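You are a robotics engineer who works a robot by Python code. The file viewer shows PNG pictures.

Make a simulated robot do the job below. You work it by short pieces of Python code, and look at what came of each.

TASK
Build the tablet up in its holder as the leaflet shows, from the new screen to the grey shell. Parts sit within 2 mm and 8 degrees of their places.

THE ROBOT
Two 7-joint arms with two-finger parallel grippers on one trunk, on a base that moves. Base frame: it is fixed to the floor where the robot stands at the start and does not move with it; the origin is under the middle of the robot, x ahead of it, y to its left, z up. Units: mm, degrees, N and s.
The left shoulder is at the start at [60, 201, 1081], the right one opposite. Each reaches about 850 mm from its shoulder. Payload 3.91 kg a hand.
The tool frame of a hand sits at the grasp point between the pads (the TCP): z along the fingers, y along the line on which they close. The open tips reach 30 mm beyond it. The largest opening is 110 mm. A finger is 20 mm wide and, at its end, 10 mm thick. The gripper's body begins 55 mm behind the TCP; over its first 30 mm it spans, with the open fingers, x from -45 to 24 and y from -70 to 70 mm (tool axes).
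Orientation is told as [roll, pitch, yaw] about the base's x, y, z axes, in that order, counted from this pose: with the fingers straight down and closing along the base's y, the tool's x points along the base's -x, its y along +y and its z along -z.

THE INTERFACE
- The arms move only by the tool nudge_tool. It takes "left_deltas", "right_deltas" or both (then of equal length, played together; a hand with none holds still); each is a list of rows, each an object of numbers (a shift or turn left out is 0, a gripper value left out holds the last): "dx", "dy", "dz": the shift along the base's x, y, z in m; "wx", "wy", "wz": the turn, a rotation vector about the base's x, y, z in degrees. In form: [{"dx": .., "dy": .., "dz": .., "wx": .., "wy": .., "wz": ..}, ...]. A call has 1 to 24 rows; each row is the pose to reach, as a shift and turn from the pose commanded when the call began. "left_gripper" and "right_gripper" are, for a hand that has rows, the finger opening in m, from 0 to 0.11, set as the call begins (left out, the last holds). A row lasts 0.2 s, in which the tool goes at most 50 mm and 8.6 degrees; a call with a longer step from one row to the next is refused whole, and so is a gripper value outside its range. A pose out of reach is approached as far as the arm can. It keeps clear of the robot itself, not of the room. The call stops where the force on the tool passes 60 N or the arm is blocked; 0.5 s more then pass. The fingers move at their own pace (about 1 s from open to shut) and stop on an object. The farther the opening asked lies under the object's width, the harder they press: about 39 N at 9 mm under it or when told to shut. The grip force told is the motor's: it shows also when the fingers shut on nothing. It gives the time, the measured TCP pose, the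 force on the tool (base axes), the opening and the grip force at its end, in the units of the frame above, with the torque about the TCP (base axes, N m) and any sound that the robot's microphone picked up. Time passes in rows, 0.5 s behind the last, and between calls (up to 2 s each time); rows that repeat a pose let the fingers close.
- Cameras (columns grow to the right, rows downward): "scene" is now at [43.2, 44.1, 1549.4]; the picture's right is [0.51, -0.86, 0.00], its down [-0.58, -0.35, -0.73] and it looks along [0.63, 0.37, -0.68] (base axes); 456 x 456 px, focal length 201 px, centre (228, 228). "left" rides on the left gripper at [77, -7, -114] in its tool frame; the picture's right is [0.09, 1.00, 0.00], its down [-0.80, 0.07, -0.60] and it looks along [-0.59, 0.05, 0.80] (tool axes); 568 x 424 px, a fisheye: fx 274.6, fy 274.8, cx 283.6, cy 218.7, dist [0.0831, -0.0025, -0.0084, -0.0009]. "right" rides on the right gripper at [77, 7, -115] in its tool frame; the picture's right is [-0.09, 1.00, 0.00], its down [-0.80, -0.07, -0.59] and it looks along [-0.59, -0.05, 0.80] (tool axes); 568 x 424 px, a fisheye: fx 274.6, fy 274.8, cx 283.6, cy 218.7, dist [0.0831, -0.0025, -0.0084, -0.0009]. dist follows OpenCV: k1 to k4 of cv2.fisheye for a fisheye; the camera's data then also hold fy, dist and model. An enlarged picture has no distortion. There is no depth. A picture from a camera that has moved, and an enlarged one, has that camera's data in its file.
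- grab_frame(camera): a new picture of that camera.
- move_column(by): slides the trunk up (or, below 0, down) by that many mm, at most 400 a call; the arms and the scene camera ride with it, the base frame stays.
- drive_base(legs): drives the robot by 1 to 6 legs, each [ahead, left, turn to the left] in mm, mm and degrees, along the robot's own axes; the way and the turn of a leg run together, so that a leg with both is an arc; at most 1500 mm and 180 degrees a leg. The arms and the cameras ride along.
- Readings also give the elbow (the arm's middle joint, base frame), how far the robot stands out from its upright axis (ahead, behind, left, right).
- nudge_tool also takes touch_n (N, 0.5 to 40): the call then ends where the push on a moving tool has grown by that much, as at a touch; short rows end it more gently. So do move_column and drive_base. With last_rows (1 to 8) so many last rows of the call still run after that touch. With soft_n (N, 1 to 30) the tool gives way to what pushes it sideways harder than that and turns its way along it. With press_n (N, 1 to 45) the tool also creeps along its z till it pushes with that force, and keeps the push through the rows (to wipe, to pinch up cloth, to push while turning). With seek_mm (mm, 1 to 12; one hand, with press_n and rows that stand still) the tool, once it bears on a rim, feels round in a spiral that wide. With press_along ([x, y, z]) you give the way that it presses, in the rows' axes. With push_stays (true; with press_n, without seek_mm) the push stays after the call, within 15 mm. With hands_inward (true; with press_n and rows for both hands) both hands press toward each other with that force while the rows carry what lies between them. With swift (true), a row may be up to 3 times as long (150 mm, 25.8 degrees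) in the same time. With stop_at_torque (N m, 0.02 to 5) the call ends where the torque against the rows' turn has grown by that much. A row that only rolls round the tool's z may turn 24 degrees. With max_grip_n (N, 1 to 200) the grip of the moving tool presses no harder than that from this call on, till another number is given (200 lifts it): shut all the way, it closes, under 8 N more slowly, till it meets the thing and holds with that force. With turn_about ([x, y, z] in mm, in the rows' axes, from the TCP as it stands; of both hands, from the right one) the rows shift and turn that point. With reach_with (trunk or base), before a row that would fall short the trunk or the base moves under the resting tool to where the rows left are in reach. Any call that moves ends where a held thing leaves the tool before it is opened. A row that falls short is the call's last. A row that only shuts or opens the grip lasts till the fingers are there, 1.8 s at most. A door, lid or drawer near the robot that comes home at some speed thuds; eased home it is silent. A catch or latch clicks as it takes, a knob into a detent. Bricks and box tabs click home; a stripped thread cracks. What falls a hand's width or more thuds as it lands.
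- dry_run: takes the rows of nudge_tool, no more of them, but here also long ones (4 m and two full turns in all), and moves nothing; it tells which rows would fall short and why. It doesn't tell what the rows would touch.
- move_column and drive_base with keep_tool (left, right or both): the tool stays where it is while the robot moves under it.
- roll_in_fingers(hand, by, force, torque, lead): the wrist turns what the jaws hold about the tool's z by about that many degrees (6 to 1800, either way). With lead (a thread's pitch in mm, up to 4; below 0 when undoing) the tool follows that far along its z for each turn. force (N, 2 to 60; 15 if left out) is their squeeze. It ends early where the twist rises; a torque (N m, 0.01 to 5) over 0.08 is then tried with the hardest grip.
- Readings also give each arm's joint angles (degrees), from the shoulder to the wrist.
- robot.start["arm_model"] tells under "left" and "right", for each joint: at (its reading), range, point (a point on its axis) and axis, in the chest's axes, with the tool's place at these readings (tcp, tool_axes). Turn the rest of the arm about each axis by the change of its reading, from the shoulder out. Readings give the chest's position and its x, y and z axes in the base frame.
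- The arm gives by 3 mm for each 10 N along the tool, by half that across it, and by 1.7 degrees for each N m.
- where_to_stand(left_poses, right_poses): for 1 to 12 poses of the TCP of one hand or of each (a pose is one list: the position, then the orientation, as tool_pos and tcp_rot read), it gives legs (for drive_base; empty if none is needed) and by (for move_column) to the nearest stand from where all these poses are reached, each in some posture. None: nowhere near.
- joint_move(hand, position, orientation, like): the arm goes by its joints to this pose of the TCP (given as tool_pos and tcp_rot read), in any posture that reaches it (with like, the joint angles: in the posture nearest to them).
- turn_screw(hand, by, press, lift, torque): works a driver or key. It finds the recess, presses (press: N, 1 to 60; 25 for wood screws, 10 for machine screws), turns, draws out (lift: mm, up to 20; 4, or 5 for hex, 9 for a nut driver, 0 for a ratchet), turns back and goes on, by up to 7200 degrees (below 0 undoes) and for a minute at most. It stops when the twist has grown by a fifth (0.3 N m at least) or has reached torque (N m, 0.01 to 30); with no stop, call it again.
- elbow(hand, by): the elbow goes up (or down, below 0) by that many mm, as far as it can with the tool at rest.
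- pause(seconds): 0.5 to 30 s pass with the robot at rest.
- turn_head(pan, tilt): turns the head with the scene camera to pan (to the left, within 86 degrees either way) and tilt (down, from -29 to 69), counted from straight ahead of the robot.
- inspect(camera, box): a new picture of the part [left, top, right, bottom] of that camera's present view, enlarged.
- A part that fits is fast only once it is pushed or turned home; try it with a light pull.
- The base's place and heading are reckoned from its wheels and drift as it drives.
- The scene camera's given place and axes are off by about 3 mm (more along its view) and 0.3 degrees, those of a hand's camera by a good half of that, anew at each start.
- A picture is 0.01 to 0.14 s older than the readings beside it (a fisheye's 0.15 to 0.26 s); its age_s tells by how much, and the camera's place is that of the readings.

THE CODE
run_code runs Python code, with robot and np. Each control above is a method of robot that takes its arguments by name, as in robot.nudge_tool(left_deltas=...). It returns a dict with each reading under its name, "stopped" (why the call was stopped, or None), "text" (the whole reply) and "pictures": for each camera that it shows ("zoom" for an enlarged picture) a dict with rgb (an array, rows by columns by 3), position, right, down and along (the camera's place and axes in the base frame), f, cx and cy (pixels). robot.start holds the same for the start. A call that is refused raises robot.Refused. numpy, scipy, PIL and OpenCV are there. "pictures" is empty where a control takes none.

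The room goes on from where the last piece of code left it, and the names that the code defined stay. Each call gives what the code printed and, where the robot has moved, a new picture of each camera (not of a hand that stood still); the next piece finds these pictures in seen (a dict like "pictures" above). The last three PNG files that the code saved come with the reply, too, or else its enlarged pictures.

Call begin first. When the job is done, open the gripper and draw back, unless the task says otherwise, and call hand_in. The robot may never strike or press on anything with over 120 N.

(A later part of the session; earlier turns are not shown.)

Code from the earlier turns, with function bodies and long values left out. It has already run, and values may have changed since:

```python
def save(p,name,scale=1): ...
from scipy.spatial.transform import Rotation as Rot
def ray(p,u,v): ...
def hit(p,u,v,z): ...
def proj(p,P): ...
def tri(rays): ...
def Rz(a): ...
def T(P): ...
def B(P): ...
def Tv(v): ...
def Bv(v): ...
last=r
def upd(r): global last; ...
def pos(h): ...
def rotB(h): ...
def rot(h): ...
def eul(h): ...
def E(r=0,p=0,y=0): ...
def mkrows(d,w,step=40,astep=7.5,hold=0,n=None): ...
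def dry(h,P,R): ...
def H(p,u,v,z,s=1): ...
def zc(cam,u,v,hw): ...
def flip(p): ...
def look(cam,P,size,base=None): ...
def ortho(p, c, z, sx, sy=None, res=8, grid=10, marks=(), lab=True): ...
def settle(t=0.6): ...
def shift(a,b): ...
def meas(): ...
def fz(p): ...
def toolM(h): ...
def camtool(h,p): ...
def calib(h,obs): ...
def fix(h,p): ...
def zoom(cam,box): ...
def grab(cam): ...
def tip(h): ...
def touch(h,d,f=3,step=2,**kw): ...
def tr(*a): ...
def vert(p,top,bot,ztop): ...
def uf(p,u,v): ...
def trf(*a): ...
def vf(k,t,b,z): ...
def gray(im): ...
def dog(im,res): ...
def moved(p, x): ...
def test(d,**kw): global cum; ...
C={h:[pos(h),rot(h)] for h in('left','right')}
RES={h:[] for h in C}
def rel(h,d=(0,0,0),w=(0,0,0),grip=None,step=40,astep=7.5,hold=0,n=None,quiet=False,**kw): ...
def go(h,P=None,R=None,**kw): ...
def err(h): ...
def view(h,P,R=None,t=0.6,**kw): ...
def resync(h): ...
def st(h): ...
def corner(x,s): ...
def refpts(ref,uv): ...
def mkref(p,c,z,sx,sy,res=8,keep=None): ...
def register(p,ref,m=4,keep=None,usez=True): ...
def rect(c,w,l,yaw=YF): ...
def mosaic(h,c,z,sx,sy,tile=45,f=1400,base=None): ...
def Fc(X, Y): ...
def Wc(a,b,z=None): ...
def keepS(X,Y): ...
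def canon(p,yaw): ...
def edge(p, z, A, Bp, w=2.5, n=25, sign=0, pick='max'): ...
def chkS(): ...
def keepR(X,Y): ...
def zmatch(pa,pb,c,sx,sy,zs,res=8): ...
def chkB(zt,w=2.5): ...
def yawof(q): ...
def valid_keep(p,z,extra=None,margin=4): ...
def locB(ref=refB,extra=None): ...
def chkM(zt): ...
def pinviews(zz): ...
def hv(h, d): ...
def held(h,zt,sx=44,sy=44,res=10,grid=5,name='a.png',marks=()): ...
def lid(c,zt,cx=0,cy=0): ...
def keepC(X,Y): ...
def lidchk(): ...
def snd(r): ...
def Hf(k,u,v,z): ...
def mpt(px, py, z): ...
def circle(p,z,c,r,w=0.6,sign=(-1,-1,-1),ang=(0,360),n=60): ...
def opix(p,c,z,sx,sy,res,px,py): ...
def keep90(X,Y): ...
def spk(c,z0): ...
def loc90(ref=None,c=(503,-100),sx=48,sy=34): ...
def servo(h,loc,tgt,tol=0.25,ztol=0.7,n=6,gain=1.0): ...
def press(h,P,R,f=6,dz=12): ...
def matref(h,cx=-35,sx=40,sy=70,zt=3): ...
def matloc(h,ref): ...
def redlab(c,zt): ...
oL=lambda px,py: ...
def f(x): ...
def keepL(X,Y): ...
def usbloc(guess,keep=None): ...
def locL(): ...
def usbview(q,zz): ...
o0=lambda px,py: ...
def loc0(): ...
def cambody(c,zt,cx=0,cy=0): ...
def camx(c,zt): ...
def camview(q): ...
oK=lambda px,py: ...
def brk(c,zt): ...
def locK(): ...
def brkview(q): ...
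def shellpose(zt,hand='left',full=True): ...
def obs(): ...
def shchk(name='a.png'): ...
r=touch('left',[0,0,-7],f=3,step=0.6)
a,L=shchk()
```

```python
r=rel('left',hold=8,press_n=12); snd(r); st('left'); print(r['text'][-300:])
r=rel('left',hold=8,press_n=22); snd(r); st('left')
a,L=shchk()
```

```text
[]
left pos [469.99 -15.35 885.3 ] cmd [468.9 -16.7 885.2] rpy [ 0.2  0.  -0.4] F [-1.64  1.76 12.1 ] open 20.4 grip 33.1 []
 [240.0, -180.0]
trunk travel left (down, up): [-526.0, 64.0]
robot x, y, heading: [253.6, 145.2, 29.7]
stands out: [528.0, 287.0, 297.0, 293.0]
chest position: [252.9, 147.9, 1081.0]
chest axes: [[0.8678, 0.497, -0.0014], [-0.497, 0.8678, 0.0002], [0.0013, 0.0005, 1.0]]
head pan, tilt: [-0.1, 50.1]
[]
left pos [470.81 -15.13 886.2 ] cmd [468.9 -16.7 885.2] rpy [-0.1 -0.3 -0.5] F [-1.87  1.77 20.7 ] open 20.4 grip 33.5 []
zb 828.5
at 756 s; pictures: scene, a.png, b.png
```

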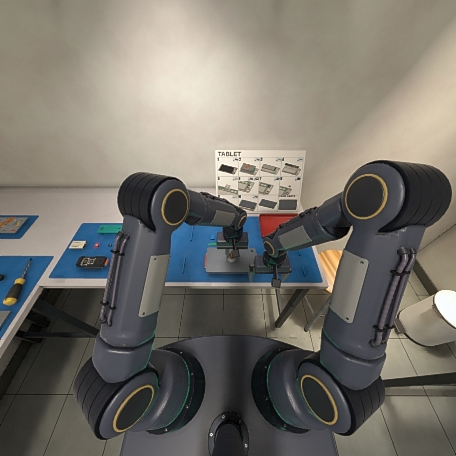

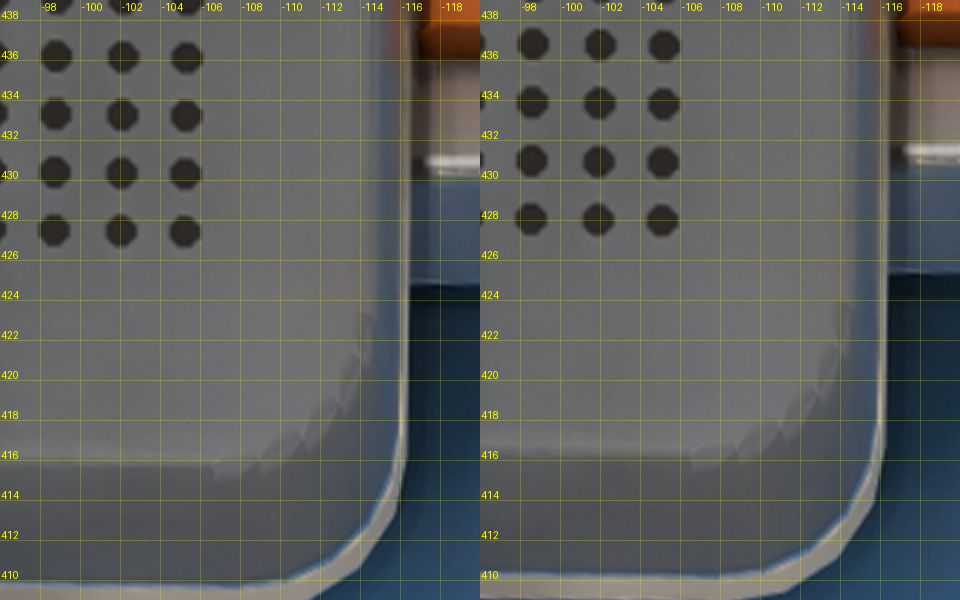

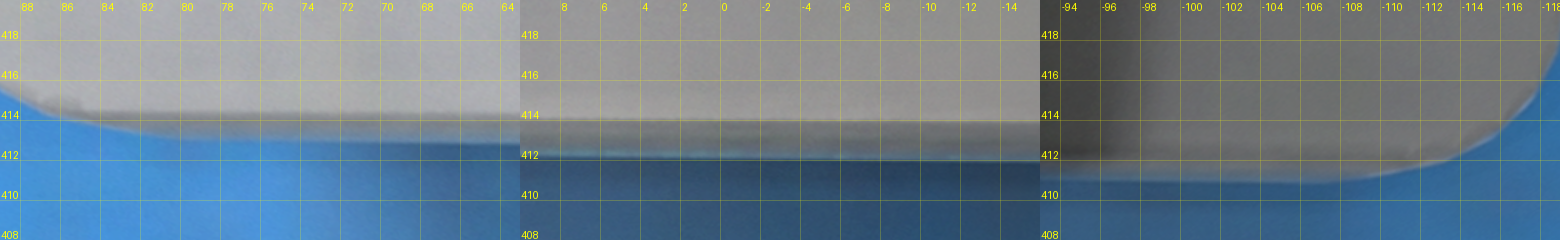

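```python
box=proj(grab('right'),B([425,-106,835]))[0]; ref=zc('right',*box,30)
def shmove():
    z=zc('right',*box,30); s,c=shift(ref['rgb'][190:400,200:420],z['rgb'][190:400,200:420]); return s
for i in range(12):
    r=rel('left',[0,0,1.0],hold=2); F=Tv(r['left_wrist_force']); print(i+1,pos('left'),F,shmove()); snd(r) if r['stopped'] else None
    if F[2]<-4 or np.abs(shmove()).max()>10: break
save(np.hstack([ref['rgb'],zc('right',*box,30)['rgb']]),'a.png',0.8)
```

```text
1 [470.81 -15.13 886.2 ] [-0.57  1.02 18.6 ] [-0.11  0.32]
2 [470.81 -15.13 886.2 ] [-0.02  1.17 15.1 ] [0.41 0.25]
3 [470.81 -15.13 886.2 ] [-0.02  0.36 13.2 ] [0.56 0.68]
4 [470.81 -15.13 886.2 ] [0.35 0.61 9.9 ] [0.93 0.06]
5 [470.76 -15.22 886.2 ] [ 0.9  -0.64  8.8 ] [ 1.25 -0.07]
OFF left [ 1.86  1.48 -5.  ] [-0.1  -0.4   0.19]
6 [470.76 -15.22 886.2 ] [1.16 0.6  5.3 ] [ 1.42 -0.38]
OFF left [ 1.77  1.53 -6.  ] [-0.1  -0.4   0.19]
7 [470.67 -15.17 886.2 ] [ 1.59 -0.45  3.6 ] [ 2.05 -0.93]
OFF left [ 1.6   1.63 -7.  ] [-0.1  -0.4   0.19]
8 [470.5  -15.07 886.2 ] [ 1.63 -1.17  0.9 ] [ 3.59 -2.22]
OFF left [ 1.51  1.68 -8.  ] [-0.2  -0.4   0.19]
9 [470.41 -15.02 886.2 ] [ 2.41 -0.23  0.2 ] [ 3.76 -2.46]
OFF left [ 1.51  1.68 -9.  ] [-0.2  -0.4   0.19]
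10 [470.41 -15.02 886.2 ] [ 2.35 -1.93 -0.4 ] [ 2.67 -4.16]
OFF left [ 1.4   2.09 -8.3 ] [-0.1  -0.2   0.19]
11 [470.3  -14.61 887.9 ] [ 1.74 -0.19 -1.7 ] [-4.19 -7.76]
OFF left [  1.51   0.87 -10.6 ] [-0.2  -0.3   0.19]
12 [470.41 -15.83 886.6 ] [ 2.45 -1.76 -1.2 ] [-9.78 -9.43]
at 764 s; pictures: scene, a.png
```

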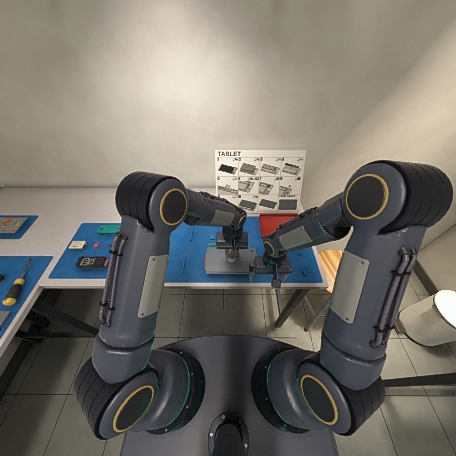

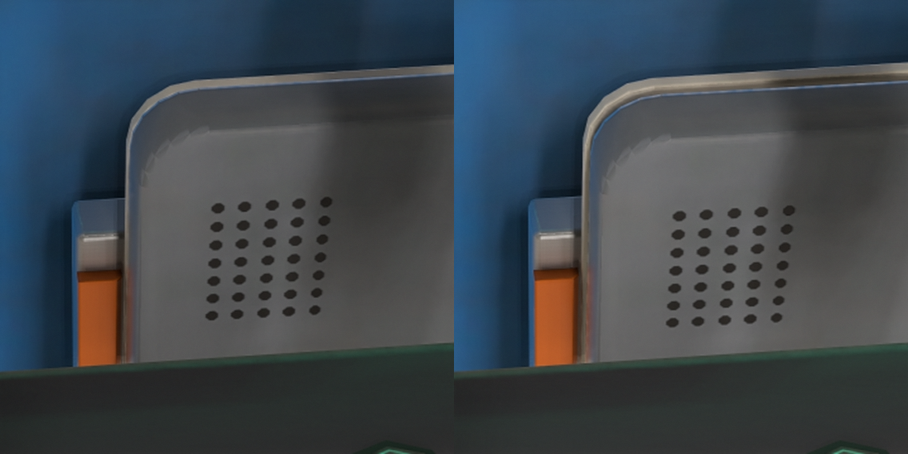

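```python
C['left'][0]=C['left'][0]+[0,0,887.5-C['left'][0][2]]
r=touch('left',[0.6,-0.3,-4],f=5,step=0.6); snd(r); settle(0.5); st('left'); print(shmove())
r=rel('left',hold=8,press_n=20); snd(r); st('left'); print(shmove())
r=rel('left',hold=10,press_n=35); snd(r); st('left'); print(shmove(),r['left_ft_torque'])
save(np.hstack([ref['rgb'],zc('right',*box,30)['rgb']]),'a.png',0.8)
```

```text
[]
left pos [470.37 -15.69 884.8 ] cmd [469.5 -17.  883.5] rpy [ 0.   0.  -0.5] F [-0.11 -0.4   3.9 ] open 20.4 grip 33.1 []
[ 1.43 -3.2 ]
[]
left pos [472.48 -14.25 885.4 ] cmd [469.5 -17.  883.5] rpy [ 0.   0.1 -0.5] F [-3.63  0.71 17.2 ] open 20.4 grip 32.8 []
[-0.92 -1.77]
OFF left [ 2.68  0.04 -9.  ] [-0.01 -0.5   0.19]
[]
left pos [472.18 -16.96 874.5 ] cmd [469.5 -17.  883.5] rpy [-0.  -0.5 -0.5] F [-2.51  2.26 33.9 ] open 20.8 grip 33.1 []
[-3.27  1.49] [0.08, 0.08, 0.0]
at 771 s; pictures: scene, left, a.png
```

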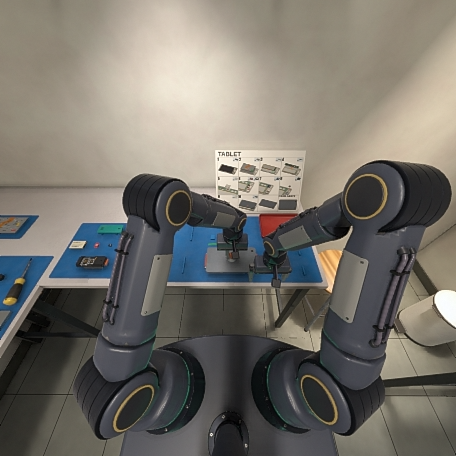

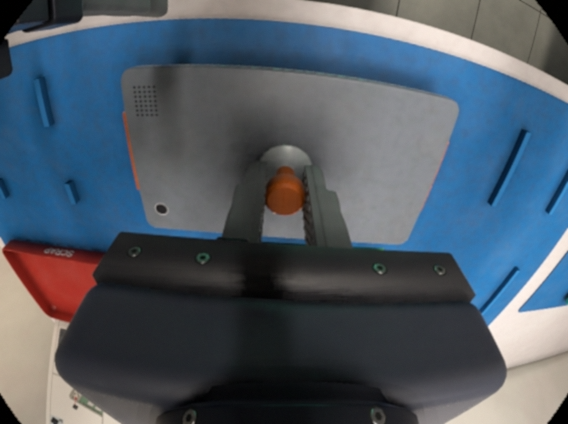

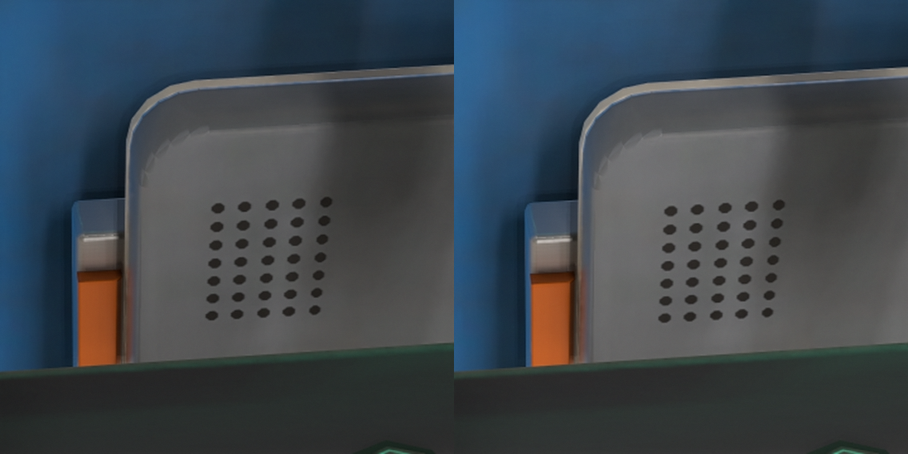

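```python
def raw(h,d,hold=2,**kw):
    r=upd(robot.nudge_tool(**{h+'_deltas':mkrows(d,(0,0,0),hold=hold)},**kw)); return r
for i in range(22):
    F=Tv(last['left_wrist_force'])
    dz=2.5 if F[2]>10 else 1.0
    r=raw('left',[np.clip(F[0]*0.08,-.3,.3),np.clip(F[1]*0.08,-.3,.3),dz]); F=Tv(r['left_wrist_force']); s=shmove(); print(i+1,pos('left'),F,s,r['stopped'])
    if F[2]<-4 or s[0]<-9: break
C['left'][0]=pos('left')-[1.3,1.5,0]
save(np.hstack([ref['rgb'],zc('right',*box,30)['rgb']]),'a.png',0.6)
```

```text
1 [472.27 -17.01 874.5 ] [-0.29  2.71 27.5 ] [-1.94  0.85] None
2 [472.27 -17.01 874.6 ] [-0.09  1.44 21.3 ] [0.39 0.06] None
3 [472.23 -16.88 874.5 ] [ 1.   -0.46 17.  ] [ 1.16 -1.81] None
4 [472.18 -16.96 874.6 ] [ 1.67 -0.5  11.3 ] [ 2.3  -1.26] None
5 [471.7 -16.8 874.5] [ 2.53 -0.42  5.1 ] [ 2.69 -2.23] None
6 [471.13 -15.78 874.9 ] [ 1.71 -0.64  3.8 ] [ 4.12 -3.3 ] None
7 [470.92 -15.54 874.9 ] [ 2.88 -1.2  -0.7 ] [ 3.97 -6.02] None
8 [470.78 -15.58 875.  ] [ 2.1  -2.37 -1.2 ] [ 0.44 -6.94] None
9 [470.71 -15.31 875.5 ] [ 0.79 -1.84 -0.5 ] [-5.37 -8.49] None
10 [471.31 -16.46 877.1 ] [ 0.54 -2.27 -0.8 ] [-8.61 -8.68] None
11 [471.13 -16.59 878.4 ] [ 0.41 -2.09 -1.6 ] [-12.02  -8.63] None
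at 778 s; pictures: scene, left, a.png
```

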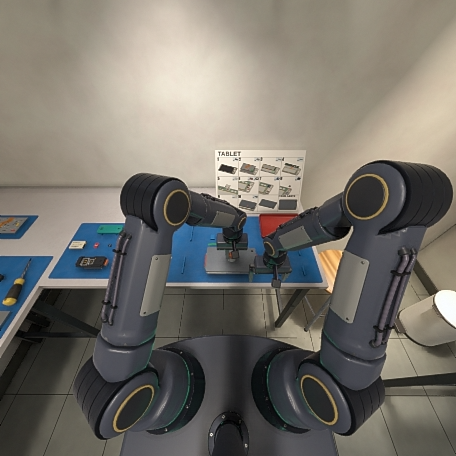

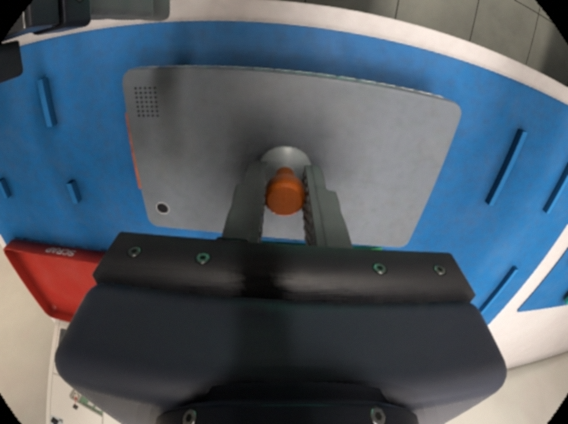

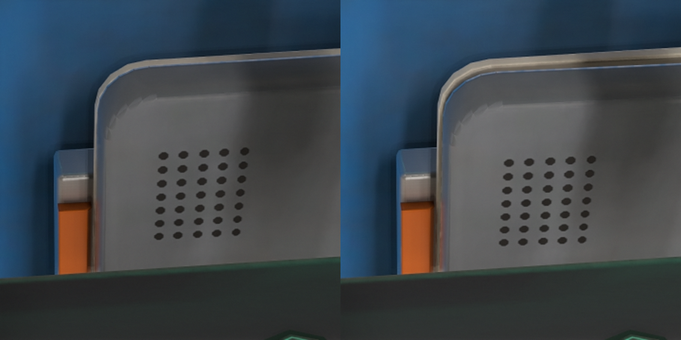

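```python
r=touch('left',[0,-0.3,-6],f=5,step=0.6); settle(0.5); st('left'); print(shmove())
rel('left',grip=40,hold=3); settle(0.5); st('left'); print(shmove())
rel('left',[0,0,45],step=6); go('left',[480,200,960],step=30); print(shmove())
go('right',[400,-170,900]); 
p=view('right',[440,-100,870],E(0,-25,0)); a1=look('right',[414,-100,831],36,p)
go('right',[420,-150,890],E(0,0,45)); p=view('right',[470,-135,880],E(0,0,90)@E(0,-35,0)); a2=look('right',[425,-114,831],36,p); a3=look('right',[515,-114,831],36,p)
go('right',[520,-150,900],E(0,0,135)); p=view('right',[560,-105,880],E(0,0,170)); a4=look('right',[526,-100,831],36,p)
save(np.vstack([np.hstack([fz(a1),fz(a2)]),np.hstack([fz(a3),fz(a4)])]),'a.png',0.9)
```

```text
STOPPED stopped in row 11 (left hand): the force on the tool changed by as much as was asked; the commanded pose now lies on the row's line, as far along as the tool got
left pos [471.57 -15.22 874.9 ] cmd [469.83 -18.25 875.05] rpy [ 0.   0.  -0.5] F [-0.41 -0.11  0.6 ] open 20.8 grip 33.9 []
[-0.37 -5.9 ]
left pos [471.39 -15.12 874.5 ] cmd [469.83 -18.25 875.05] rpy [ 0.1 -0.  -0.5] F [0.71 0.63 0.1 ] open 39.5 grip 0.1 []
[ 2.63 -4.23]
[2.48 5.06]
at 801 s; pictures: scene, right, left, a.png
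```

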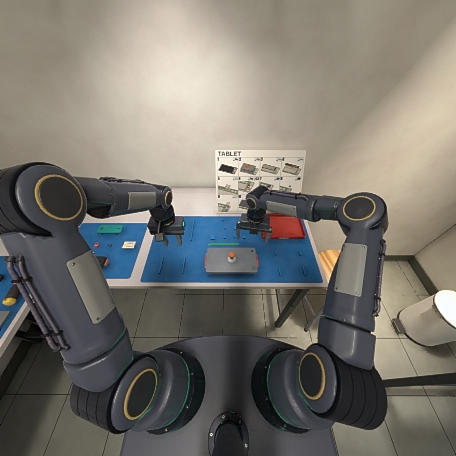

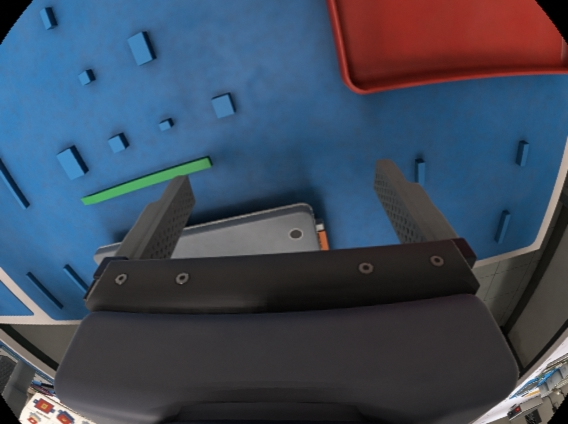

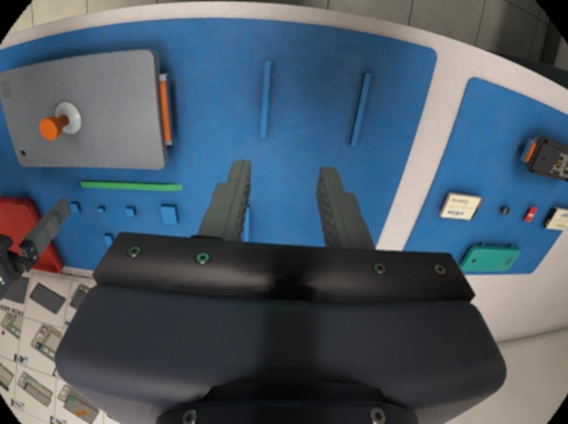

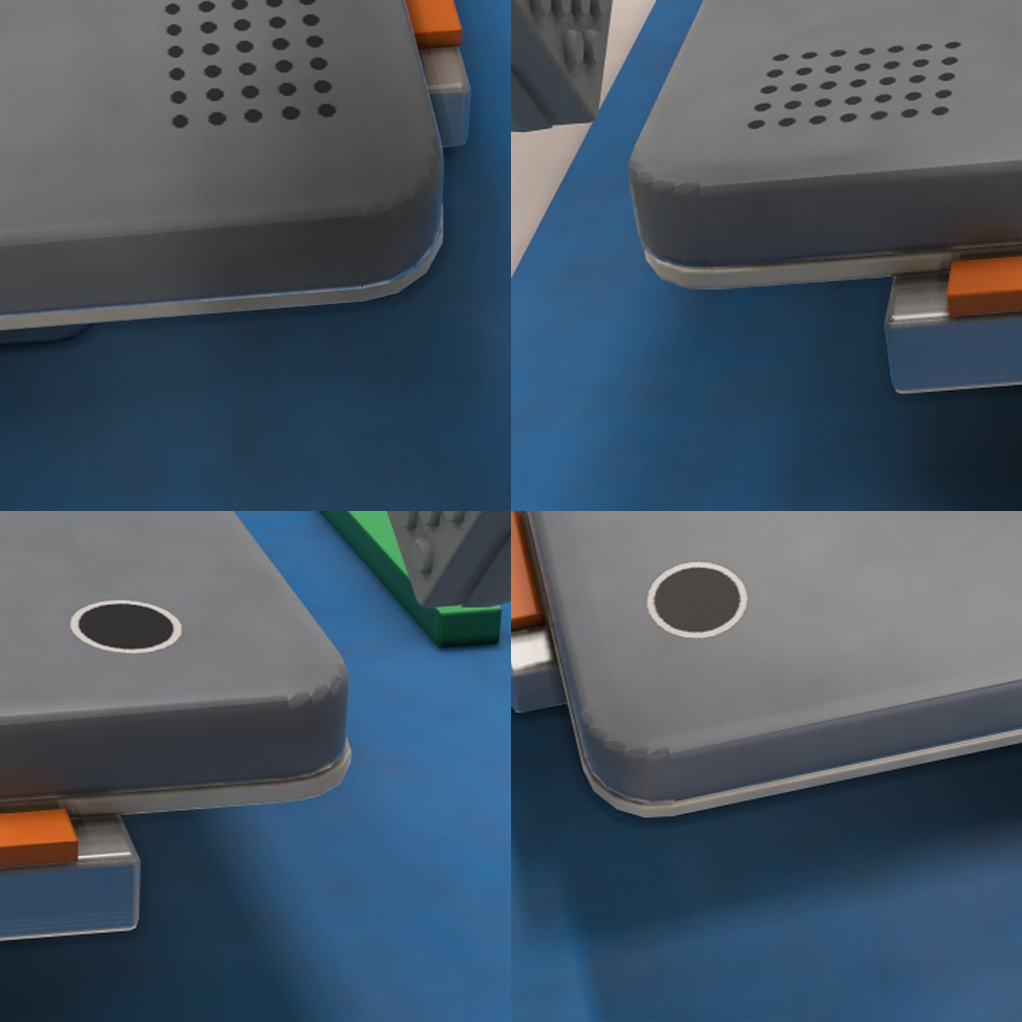

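```python
go('right',[520,-170,910],E(0,0,90)); go('right',[470,-220,920],E(0,0,45))
go('left',[470,150,910],E(0,0,-60),grip=110); p=view('left',[470,112,880],E(0,0,-90)@E(0,-35,0)); a1=look('left',[425,87,831],36,p); a2=look('left',[517,87,831],36,p)
go('left',[460,140,905],E(0,0,-45)); p=view('left',[430,60,885],E(0,-25,0)); a3=look('left',[414,72,831],36,p); a4=look('left',[413,-3,831],44,p)
save(np.vstack([np.hstack([fz(a1),fz(a2)]),np.hstack([fz(a3),fz(a4)])]),'a.png',0.8)
```

```text
OFF left [ 1.11  4.79 -1.5 ] [-0.1  -0.33  0.03]
at 814 s; pictures: scene, right, left, a.png
```

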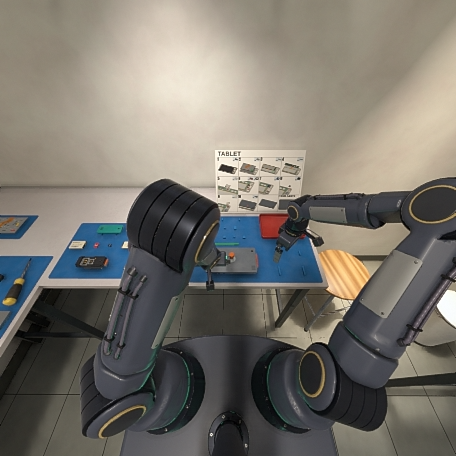

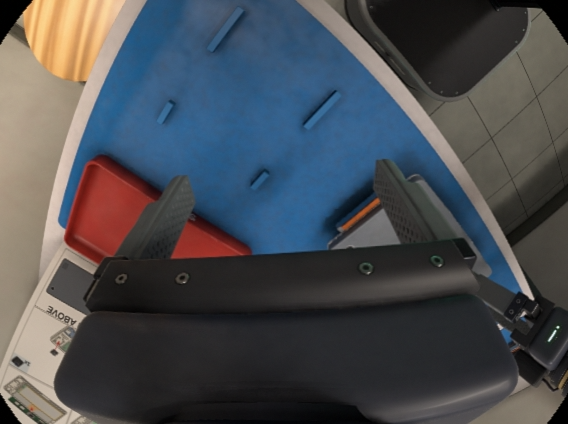

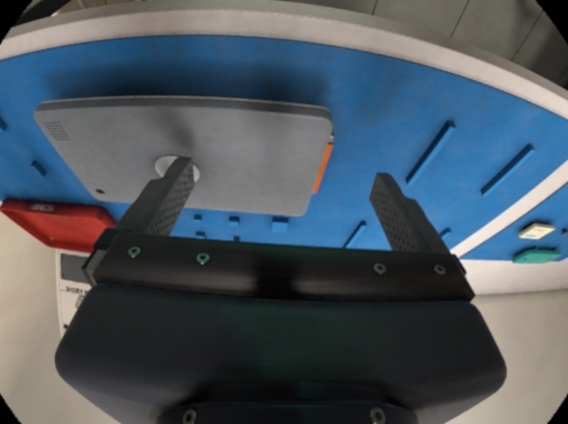

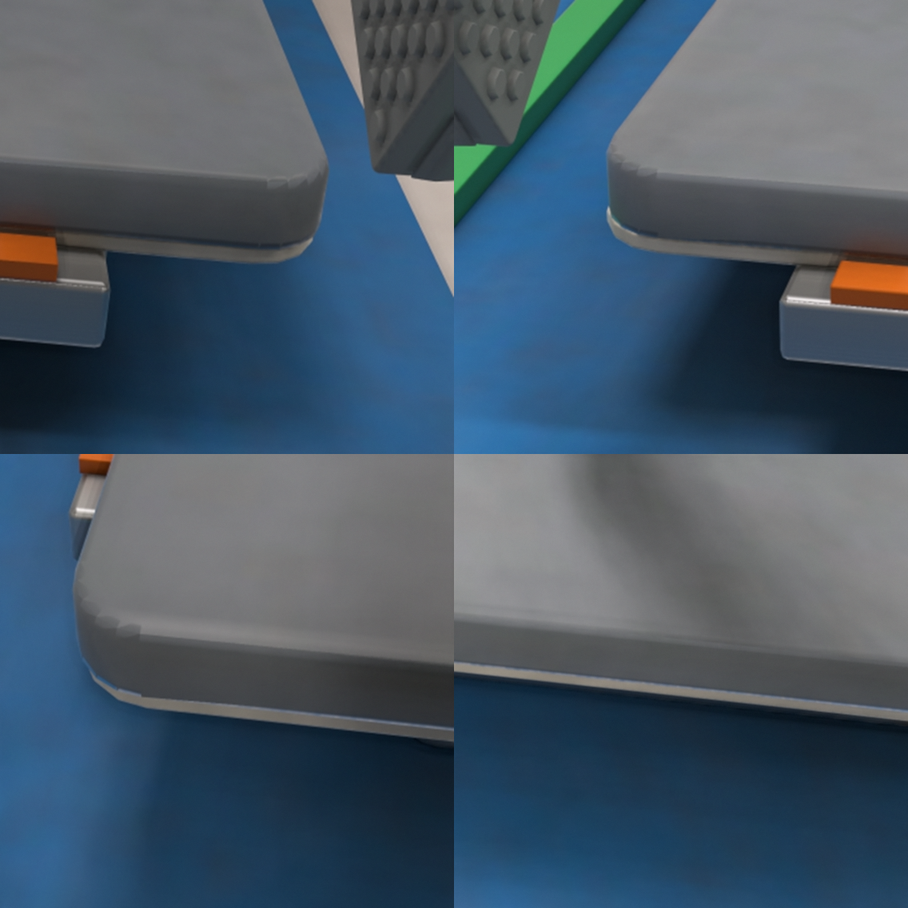

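```python
rel('left',[-10,25,30]); RES['left']=RES['left'][-2:]; resync('left')
go('left',[460,60,945],E(0,0,-45),grip=44); p=view('left',[470.5,-14,912],E(0,0,-90),step=20)
zt=872.2-tip('left')[2]; c=held('left',zt,60,60,res=7); kn=circle(c,zt-1.5,[0,0],10.8,w=3,sign=(-1,0,0),ang=(-80,80)); print(zt,kn); st('left')
RH=E(0,0,90)@E(0,-42,0); tipH=np.array([470,-68,838.]); tcpH=tipH+RH@[0,0,30]
print(dry('right',tcpH+[0,-15,25],RH))
```

```text
resync left [ 1.61  2.62 -0.4  -0.04 -0.03  0.02] [0.27 0.11 0.1  0.14 0.13 0.1 ] 2
-9.500182770266292 [ 1.13  0.56 10.75  0.03]
left pos [469.24 -13.65 911.7 ] cmd [470.5 -14.  912. ] rpy [  0.    0.2 -89.6] F [ 0.92 -0.41  0.  ] open 44.1 grip 0.0 []
every row is in reach
at 819 s; pictures: scene, left, a.png
```

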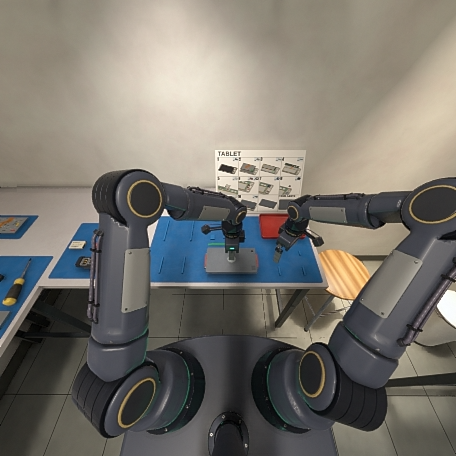

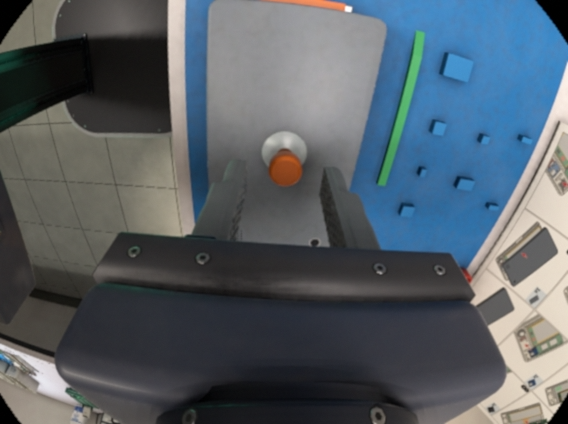

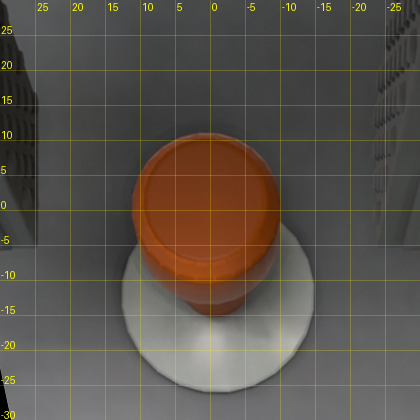

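```python
touch('left',hv('left',[1.1,0.55,0])+[0,0,-25.5],f=3,step=3)
go('right',[470,-170,910],RH,grip=36); go('right',tcpH+[0,-12,24],step=15); settle(); st('right')
r=touch('right',[0,12,-10],f=3,step=3); r=touch('right',[0,0,-14],f=3,step=0.8); settle(0.5); st('right')
for i in range(8):
    r=raw('right',[0,0,-1.2]); F=Tv(r['right_wrist_force']); print(F)
    if F[2]>18: break
rel('left',grip=0,hold=6,max_grip_n=35); settle(0.5); st('left'); st('right')
save(zoom('scene',[205,215,281,291]),'a.png',1.3)
```

```text
right pos [ 470.75 -101.24  884.3 ] cmd [ 470.   -100.07  884.29] rpy [  0.3 -42.5  90.1] F [0.63 1.49 0.  ] open 41.0 grip 0.1 []
STOPPED stopped in row 14 (right hand): the force on the tool changed by as much as was asked; the commanded pose now lies on the row's line, as far along as the tool got
right pos [470.22 -89.15 866.6 ] cmd [470.   -88.07 866.4 ] rpy [ -0.2 -42.3  90.3] F [-0.16  0.32 -0.3 ] open 37.0 grip 0.0 []
[ 0.18 -0.68  4.  ]
[-1.98 -0.82  6.1 ]
[-0.05 -0.09 10.2 ]
[-1.12  0.07 12.8 ]
[-1.83  0.83 14.9 ]
[-1.2   0.12 17.4 ]
[-1.93 -1.54 20.4 ]
left pos [470.89 -14.6  885.9 ] cmd [471.05 -15.1  886.5 ] rpy [  0.2   0.2 -89.5] F [1.99 1.85 0.6 ] open 20.4 grip 35.0 []
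right pos [470.32 -88.98 864.9 ] cmd [470.   -88.07 866.4 ] rpy [ -0.1 -42.7  90.3] F [-1.68 -1.11 20.1 ] open 36.1 grip 2.1 []
at 841 s; pictures: scene, right, left, a.png
```

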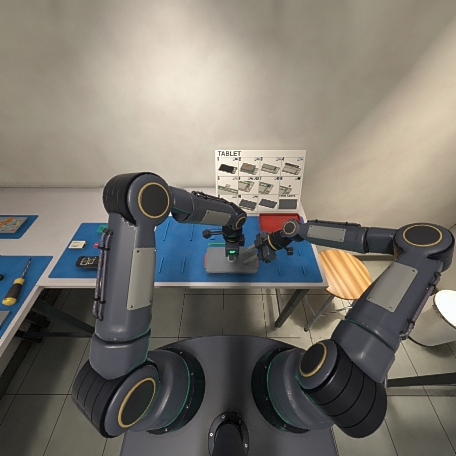

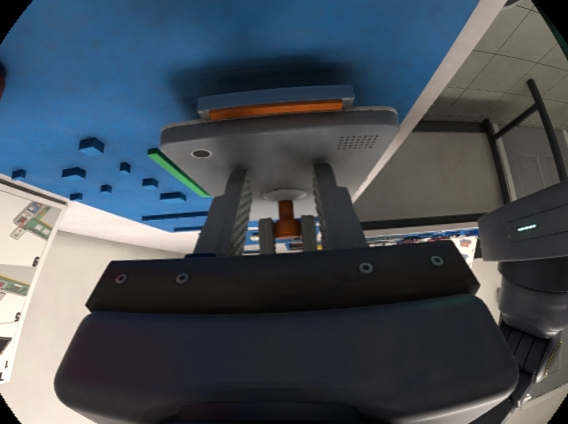

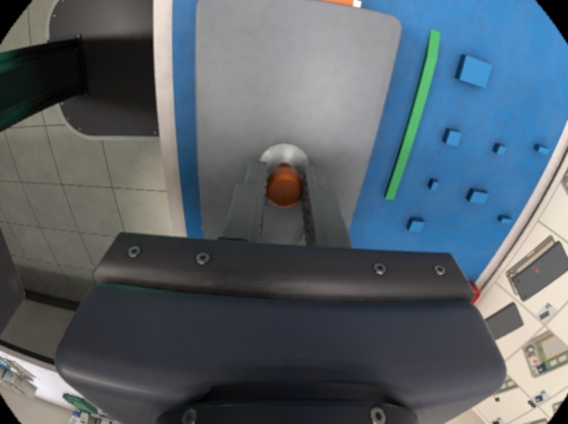

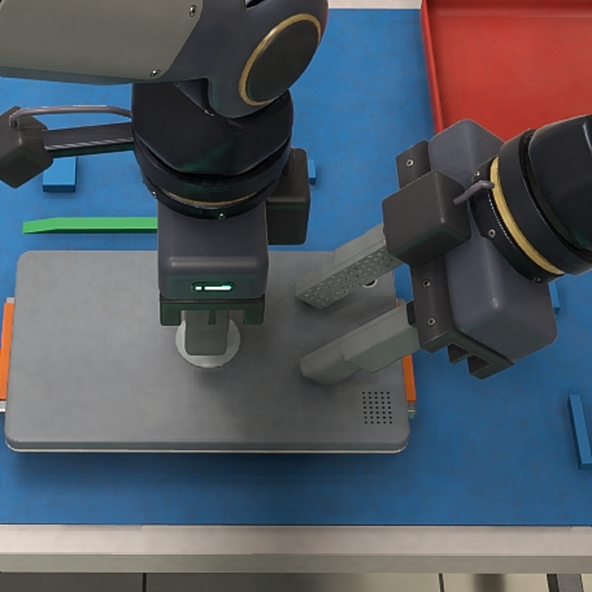

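```python
import inspect as _i
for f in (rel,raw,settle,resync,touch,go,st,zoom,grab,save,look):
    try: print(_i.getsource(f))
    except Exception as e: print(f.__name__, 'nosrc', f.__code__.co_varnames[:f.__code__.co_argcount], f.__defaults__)
r=settle(1.0)
st('left'); st('right')
print(C)
a=grab('right'); b=grab('left')
print(type(a))
```

```text
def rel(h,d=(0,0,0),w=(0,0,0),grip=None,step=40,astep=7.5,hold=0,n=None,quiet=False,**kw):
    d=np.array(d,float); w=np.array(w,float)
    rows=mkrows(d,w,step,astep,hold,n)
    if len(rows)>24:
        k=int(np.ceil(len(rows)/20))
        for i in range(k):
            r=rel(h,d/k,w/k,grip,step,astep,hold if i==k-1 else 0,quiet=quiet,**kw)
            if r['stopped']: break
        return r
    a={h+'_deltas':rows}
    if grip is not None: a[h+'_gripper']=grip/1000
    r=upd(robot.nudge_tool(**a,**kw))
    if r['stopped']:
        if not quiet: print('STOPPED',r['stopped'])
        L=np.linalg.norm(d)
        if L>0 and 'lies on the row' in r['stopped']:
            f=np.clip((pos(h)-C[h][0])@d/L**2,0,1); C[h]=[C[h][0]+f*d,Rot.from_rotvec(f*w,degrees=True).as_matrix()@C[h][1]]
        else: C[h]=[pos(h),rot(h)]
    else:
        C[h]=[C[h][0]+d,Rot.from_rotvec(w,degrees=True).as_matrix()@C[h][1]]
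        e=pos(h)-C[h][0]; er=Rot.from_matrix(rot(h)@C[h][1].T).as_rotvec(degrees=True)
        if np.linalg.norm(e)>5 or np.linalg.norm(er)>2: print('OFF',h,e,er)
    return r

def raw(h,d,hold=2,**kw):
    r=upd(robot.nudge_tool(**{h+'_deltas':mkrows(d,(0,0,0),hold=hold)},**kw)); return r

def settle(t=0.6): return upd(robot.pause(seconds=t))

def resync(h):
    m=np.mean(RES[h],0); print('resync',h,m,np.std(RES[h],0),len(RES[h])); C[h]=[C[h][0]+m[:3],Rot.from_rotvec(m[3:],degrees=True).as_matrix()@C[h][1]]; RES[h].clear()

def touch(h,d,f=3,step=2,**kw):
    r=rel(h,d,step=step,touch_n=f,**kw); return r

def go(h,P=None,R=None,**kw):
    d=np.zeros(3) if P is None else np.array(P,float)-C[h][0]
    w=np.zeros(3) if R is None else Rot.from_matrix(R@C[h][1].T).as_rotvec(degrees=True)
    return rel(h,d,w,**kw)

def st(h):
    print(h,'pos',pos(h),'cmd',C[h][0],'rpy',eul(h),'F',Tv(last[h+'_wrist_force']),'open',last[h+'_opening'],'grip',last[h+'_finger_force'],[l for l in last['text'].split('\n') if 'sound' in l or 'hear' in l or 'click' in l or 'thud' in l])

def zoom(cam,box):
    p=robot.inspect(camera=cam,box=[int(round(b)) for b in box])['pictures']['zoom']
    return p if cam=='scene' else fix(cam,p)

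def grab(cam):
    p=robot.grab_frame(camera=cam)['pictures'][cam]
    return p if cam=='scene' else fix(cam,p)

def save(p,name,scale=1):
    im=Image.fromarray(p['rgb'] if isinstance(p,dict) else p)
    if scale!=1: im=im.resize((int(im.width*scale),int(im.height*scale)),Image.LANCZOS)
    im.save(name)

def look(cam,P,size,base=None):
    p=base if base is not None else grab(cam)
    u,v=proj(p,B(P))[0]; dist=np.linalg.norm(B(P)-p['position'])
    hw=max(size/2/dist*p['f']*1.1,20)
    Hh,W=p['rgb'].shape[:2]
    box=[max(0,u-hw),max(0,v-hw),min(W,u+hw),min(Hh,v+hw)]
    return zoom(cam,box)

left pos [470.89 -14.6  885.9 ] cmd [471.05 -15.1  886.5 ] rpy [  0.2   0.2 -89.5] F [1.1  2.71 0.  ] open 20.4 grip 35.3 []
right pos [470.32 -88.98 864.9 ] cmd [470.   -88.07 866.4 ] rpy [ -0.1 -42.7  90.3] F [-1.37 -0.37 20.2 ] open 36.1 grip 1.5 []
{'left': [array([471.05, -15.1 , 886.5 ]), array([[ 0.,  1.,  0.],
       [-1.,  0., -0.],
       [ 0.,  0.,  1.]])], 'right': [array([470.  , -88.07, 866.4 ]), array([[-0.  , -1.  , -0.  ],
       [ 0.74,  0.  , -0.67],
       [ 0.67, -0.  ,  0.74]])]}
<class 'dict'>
at 842 s; pictures: scene
```

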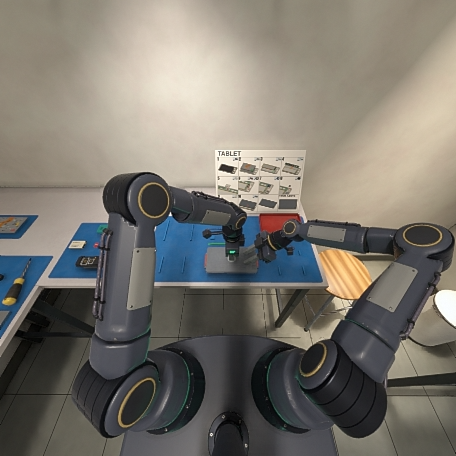

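```python
save(a,'a.png',1.5)
z=look('right',(471,-15,845),110,a); save(z,'b.png')
s=zoom('scene',[210,145,312,215]); save(s,'c.png',1.5)
```

```text
at 842 s; pictures: a.png, b.png, c.png
```

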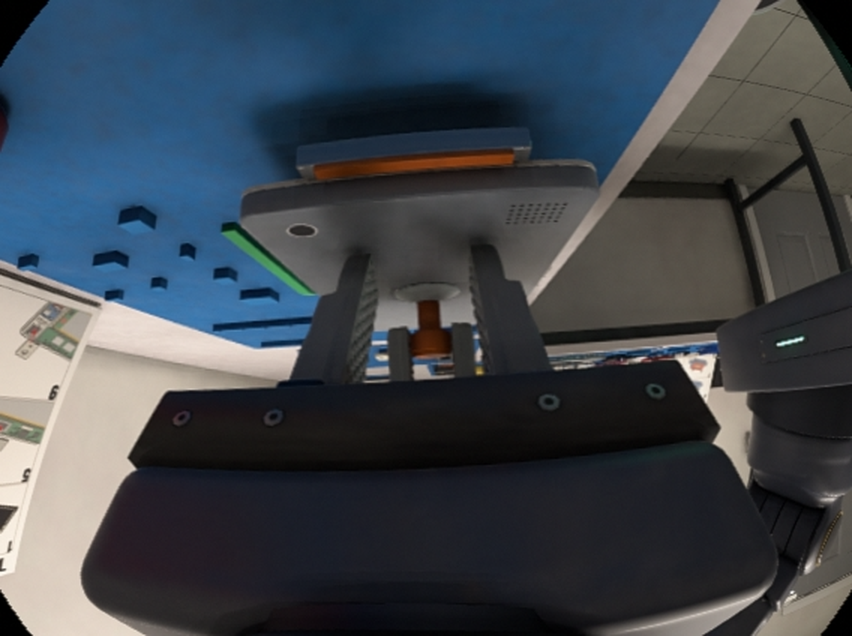

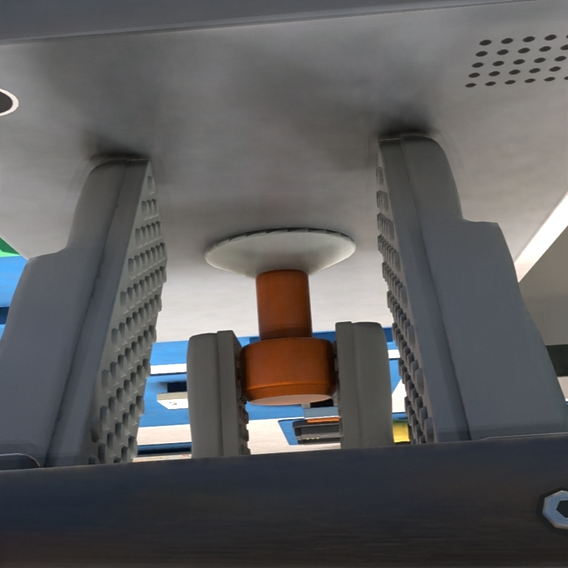

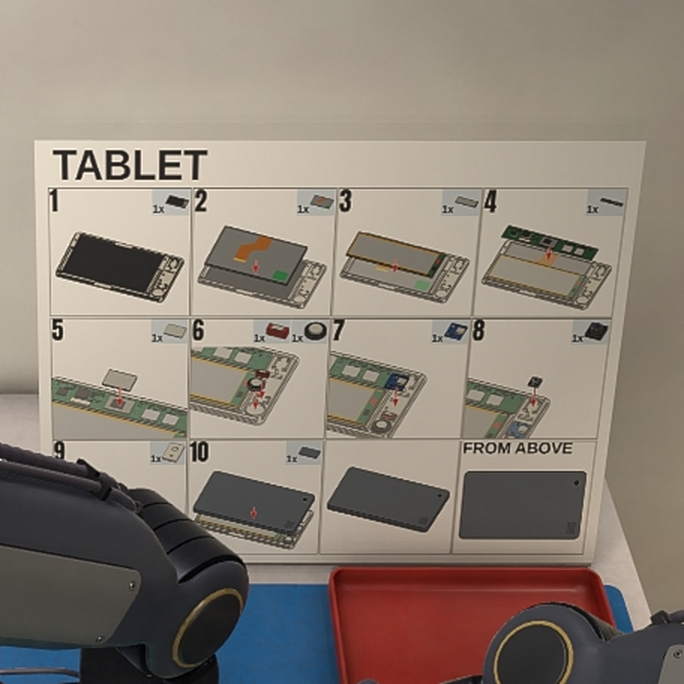

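```python
print([k for k in last.keys()])
P0,R0=C['left'][0].copy(),C['left'][1].copy()
piv=np.array([471,-15+18,837.8])
def peel(a,up=0):
    Rw=Rot.from_rotvec([-a,0,0],degrees=True).as_matrix()
    r=go('left',piv+Rw@(P0-piv)+[0,0,up],Rw@R0,hold=2)
    tq=[k for k in last if 'torque' in k and 'left' in k]
    print(a,up,'pos',pos('left'),'F',Tv(last['left_wrist_force']),'T',Tv(last[tq[0]]) if tq else None,'RF',Tv(last['right_wrist_force']),'Rz',pos('right')[2],snd(r))
for a_,u_ in ((0,1),(2,1),(4,1)):
    peel(a_,u_)
settle(0.6)
z=look('right',(471,-15,845),110); save(z,'b.png')
```

```text
['stopped', 'text', 't', 'left_tool_pos', 'left_tcp_rot', 'left_wrist_force', 'left_mean force', 'left_ft_torque', 'left_opening', 'left_finger_force', 'left_joint angles', 'left_elbow', 'right_tool_pos', 'right_tcp_rot', 'right_wrist_force', 'right_mean force', 'right_ft_torque', 'right_opening', 'right_finger_force', 'right_joint angles', 'right_elbow', 'trunk travel left (down, up)', 'robot x, y, heading', 'stands out', 'chest position', 'chest axes', 'head pan, tilt', 'pictures']
[]
0 1 pos [471.11 -14.61 885.9 ] F [-0.45  1.42 -0.2 ] T [0.08 0.02 0.01] RF [-1.01 -0.34 19.4 ] Rz 864.9 None
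[]
2 1 pos [471.21 -12.24 886.1 ] F [0.13 0.62 0.8 ] T [0.08 0.07 0.02] RF [-2.11 -0.86 19.1 ] Rz 864.9 None
[]
4 1 pos [471.23 -11.8  886.9 ] F [ 1.28 -0.39 -2.5 ] T [ 0.13 -0.03  0.  ] RF [-1.18 -1.05 20.7 ] Rz 864.9 None
at 845 s; pictures: scene, left, b.png
```

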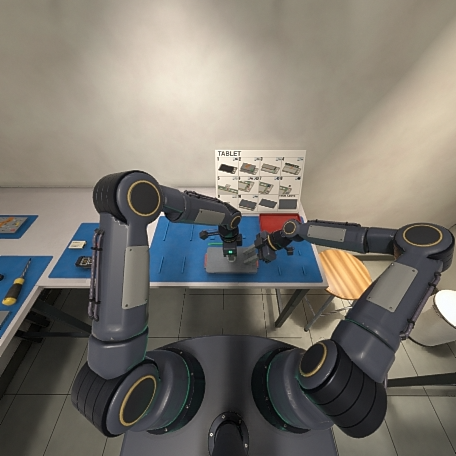

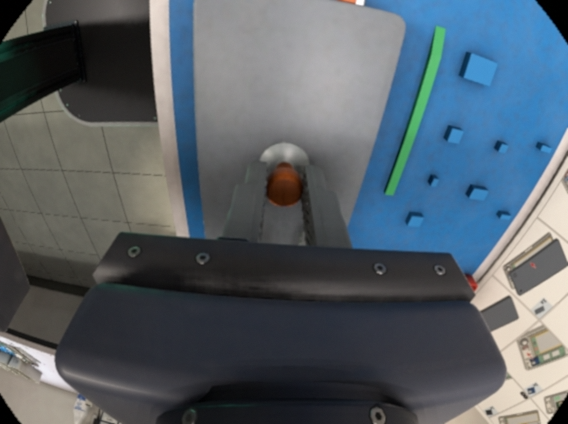

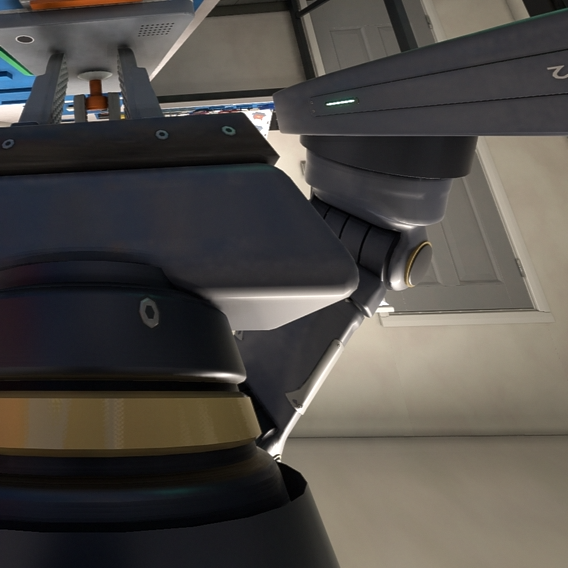

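```python
import types
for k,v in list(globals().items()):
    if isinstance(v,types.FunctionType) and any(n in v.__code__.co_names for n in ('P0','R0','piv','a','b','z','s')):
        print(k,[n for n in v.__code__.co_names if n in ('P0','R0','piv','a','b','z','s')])
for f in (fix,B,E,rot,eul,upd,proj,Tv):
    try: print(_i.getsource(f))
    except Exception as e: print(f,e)
save(np.zeros((8,8,3),np.uint8),'x.png')
```

```text
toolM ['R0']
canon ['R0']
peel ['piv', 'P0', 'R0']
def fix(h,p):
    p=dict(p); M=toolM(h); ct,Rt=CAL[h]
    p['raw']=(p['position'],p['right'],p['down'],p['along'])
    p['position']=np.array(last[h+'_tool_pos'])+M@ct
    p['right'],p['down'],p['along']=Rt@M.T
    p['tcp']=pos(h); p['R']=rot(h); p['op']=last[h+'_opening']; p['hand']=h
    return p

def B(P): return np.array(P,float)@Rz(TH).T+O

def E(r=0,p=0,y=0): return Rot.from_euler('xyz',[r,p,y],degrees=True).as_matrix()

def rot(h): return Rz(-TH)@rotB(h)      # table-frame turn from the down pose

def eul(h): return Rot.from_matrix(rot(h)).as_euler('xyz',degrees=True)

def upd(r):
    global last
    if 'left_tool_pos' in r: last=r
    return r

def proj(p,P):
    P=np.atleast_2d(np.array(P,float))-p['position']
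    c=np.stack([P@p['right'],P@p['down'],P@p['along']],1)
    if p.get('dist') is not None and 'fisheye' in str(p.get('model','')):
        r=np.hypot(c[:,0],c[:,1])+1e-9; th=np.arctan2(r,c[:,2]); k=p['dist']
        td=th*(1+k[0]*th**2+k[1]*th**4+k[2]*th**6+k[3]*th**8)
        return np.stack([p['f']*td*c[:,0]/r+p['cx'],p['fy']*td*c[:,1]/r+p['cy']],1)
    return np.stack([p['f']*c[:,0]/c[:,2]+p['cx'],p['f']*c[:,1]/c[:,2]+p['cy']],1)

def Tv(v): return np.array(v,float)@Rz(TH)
at 845 s; pictures: x.png
```

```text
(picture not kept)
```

```python
PL0,RL0=P0.copy(),R0.copy()
R0=np.diag([-1.,1.,-1.])
def peel(a,up=0):
    Rw=Rot.from_rotvec([-a,0,0],degrees=True).as_matrix()
    r=go('left',piv+Rw@(PL0-piv)+[0,0,up],Rw@RL0,hold=3)
    print(a,up,'pos',pos('left'),'F',Tv(last['left_wrist_force']),'T',Tv(last['left_ft_torque']),'RF',Tv(last['right_wrist_force']),'Rz',pos('right')[2]); snd(r)
p=grab('right'); print(p['position']-p['raw'][0], p['along'],p['raw'][3])
z=look('right',(471,-15,845),110); save(z,'b.png')
```

```text
[-1.14  0.79 -1.4 ] [-0.45  0.87 -0.19] [-0.45  0.87 -0.19]
at 845 s; pictures: b.png
```

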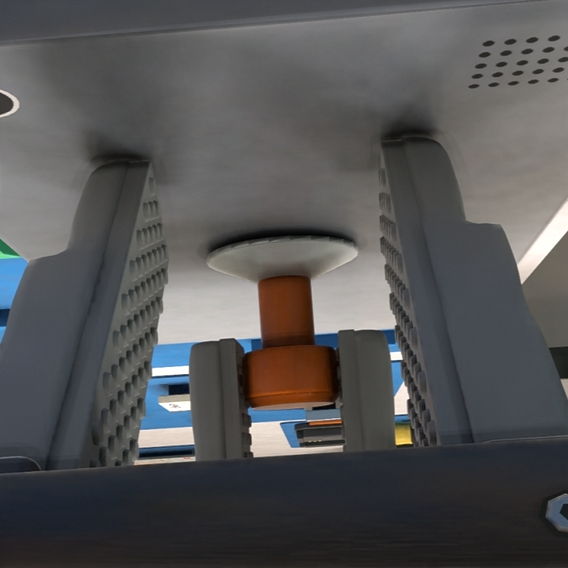

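```python
for a_,u_ in ((6,1),(8,1),(10,1),(12,1)):
    peel(a_,u_)
    if Tv(last['left_wrist_force'])[2]<-8: break
settle(0.6); st('left')
z=look('right',(471,-15,845),110); save(z,'b.png')
```

```text
6 1 pos [470.66  -9.39 886.4 ] F [ 0.5   0.06 -0.5 ] T [0.05 0.01 0.02] RF [-1.57 -2.32 19.8 ] Rz 864.9
[]
8 1 pos [470.97  -7.26 888.4 ] F [ 0.59  0.82 -0.7 ] T [0.03 0.01 0.02] RF [-1.1 -1.1 20. ] Rz 864.9
[]
10 1 pos [472.16  -6.79 889.1 ] F [0.56 0.37 0.  ] T [ 0.02 -0.   -0.03] RF [-0.25 -0.43 19.6 ] Rz 864.9
[]
12 1 pos [472.49  -2.82 890.2 ] F [-0.76  0.09 -0.2 ] T [0.01 0.   0.02] RF [-1.9 -1.1 20.3] Rz 864.9
[]
left pos [472.54  -2.74 890.1 ] cmd [471.05  -4.58 890.2 ] rpy [ -0.2 -11.7 -89.4] F [0.14 0.04 0.2 ] open 20.4 grip 34.8 []
at 850 s; pictures: scene, left, b.png
```

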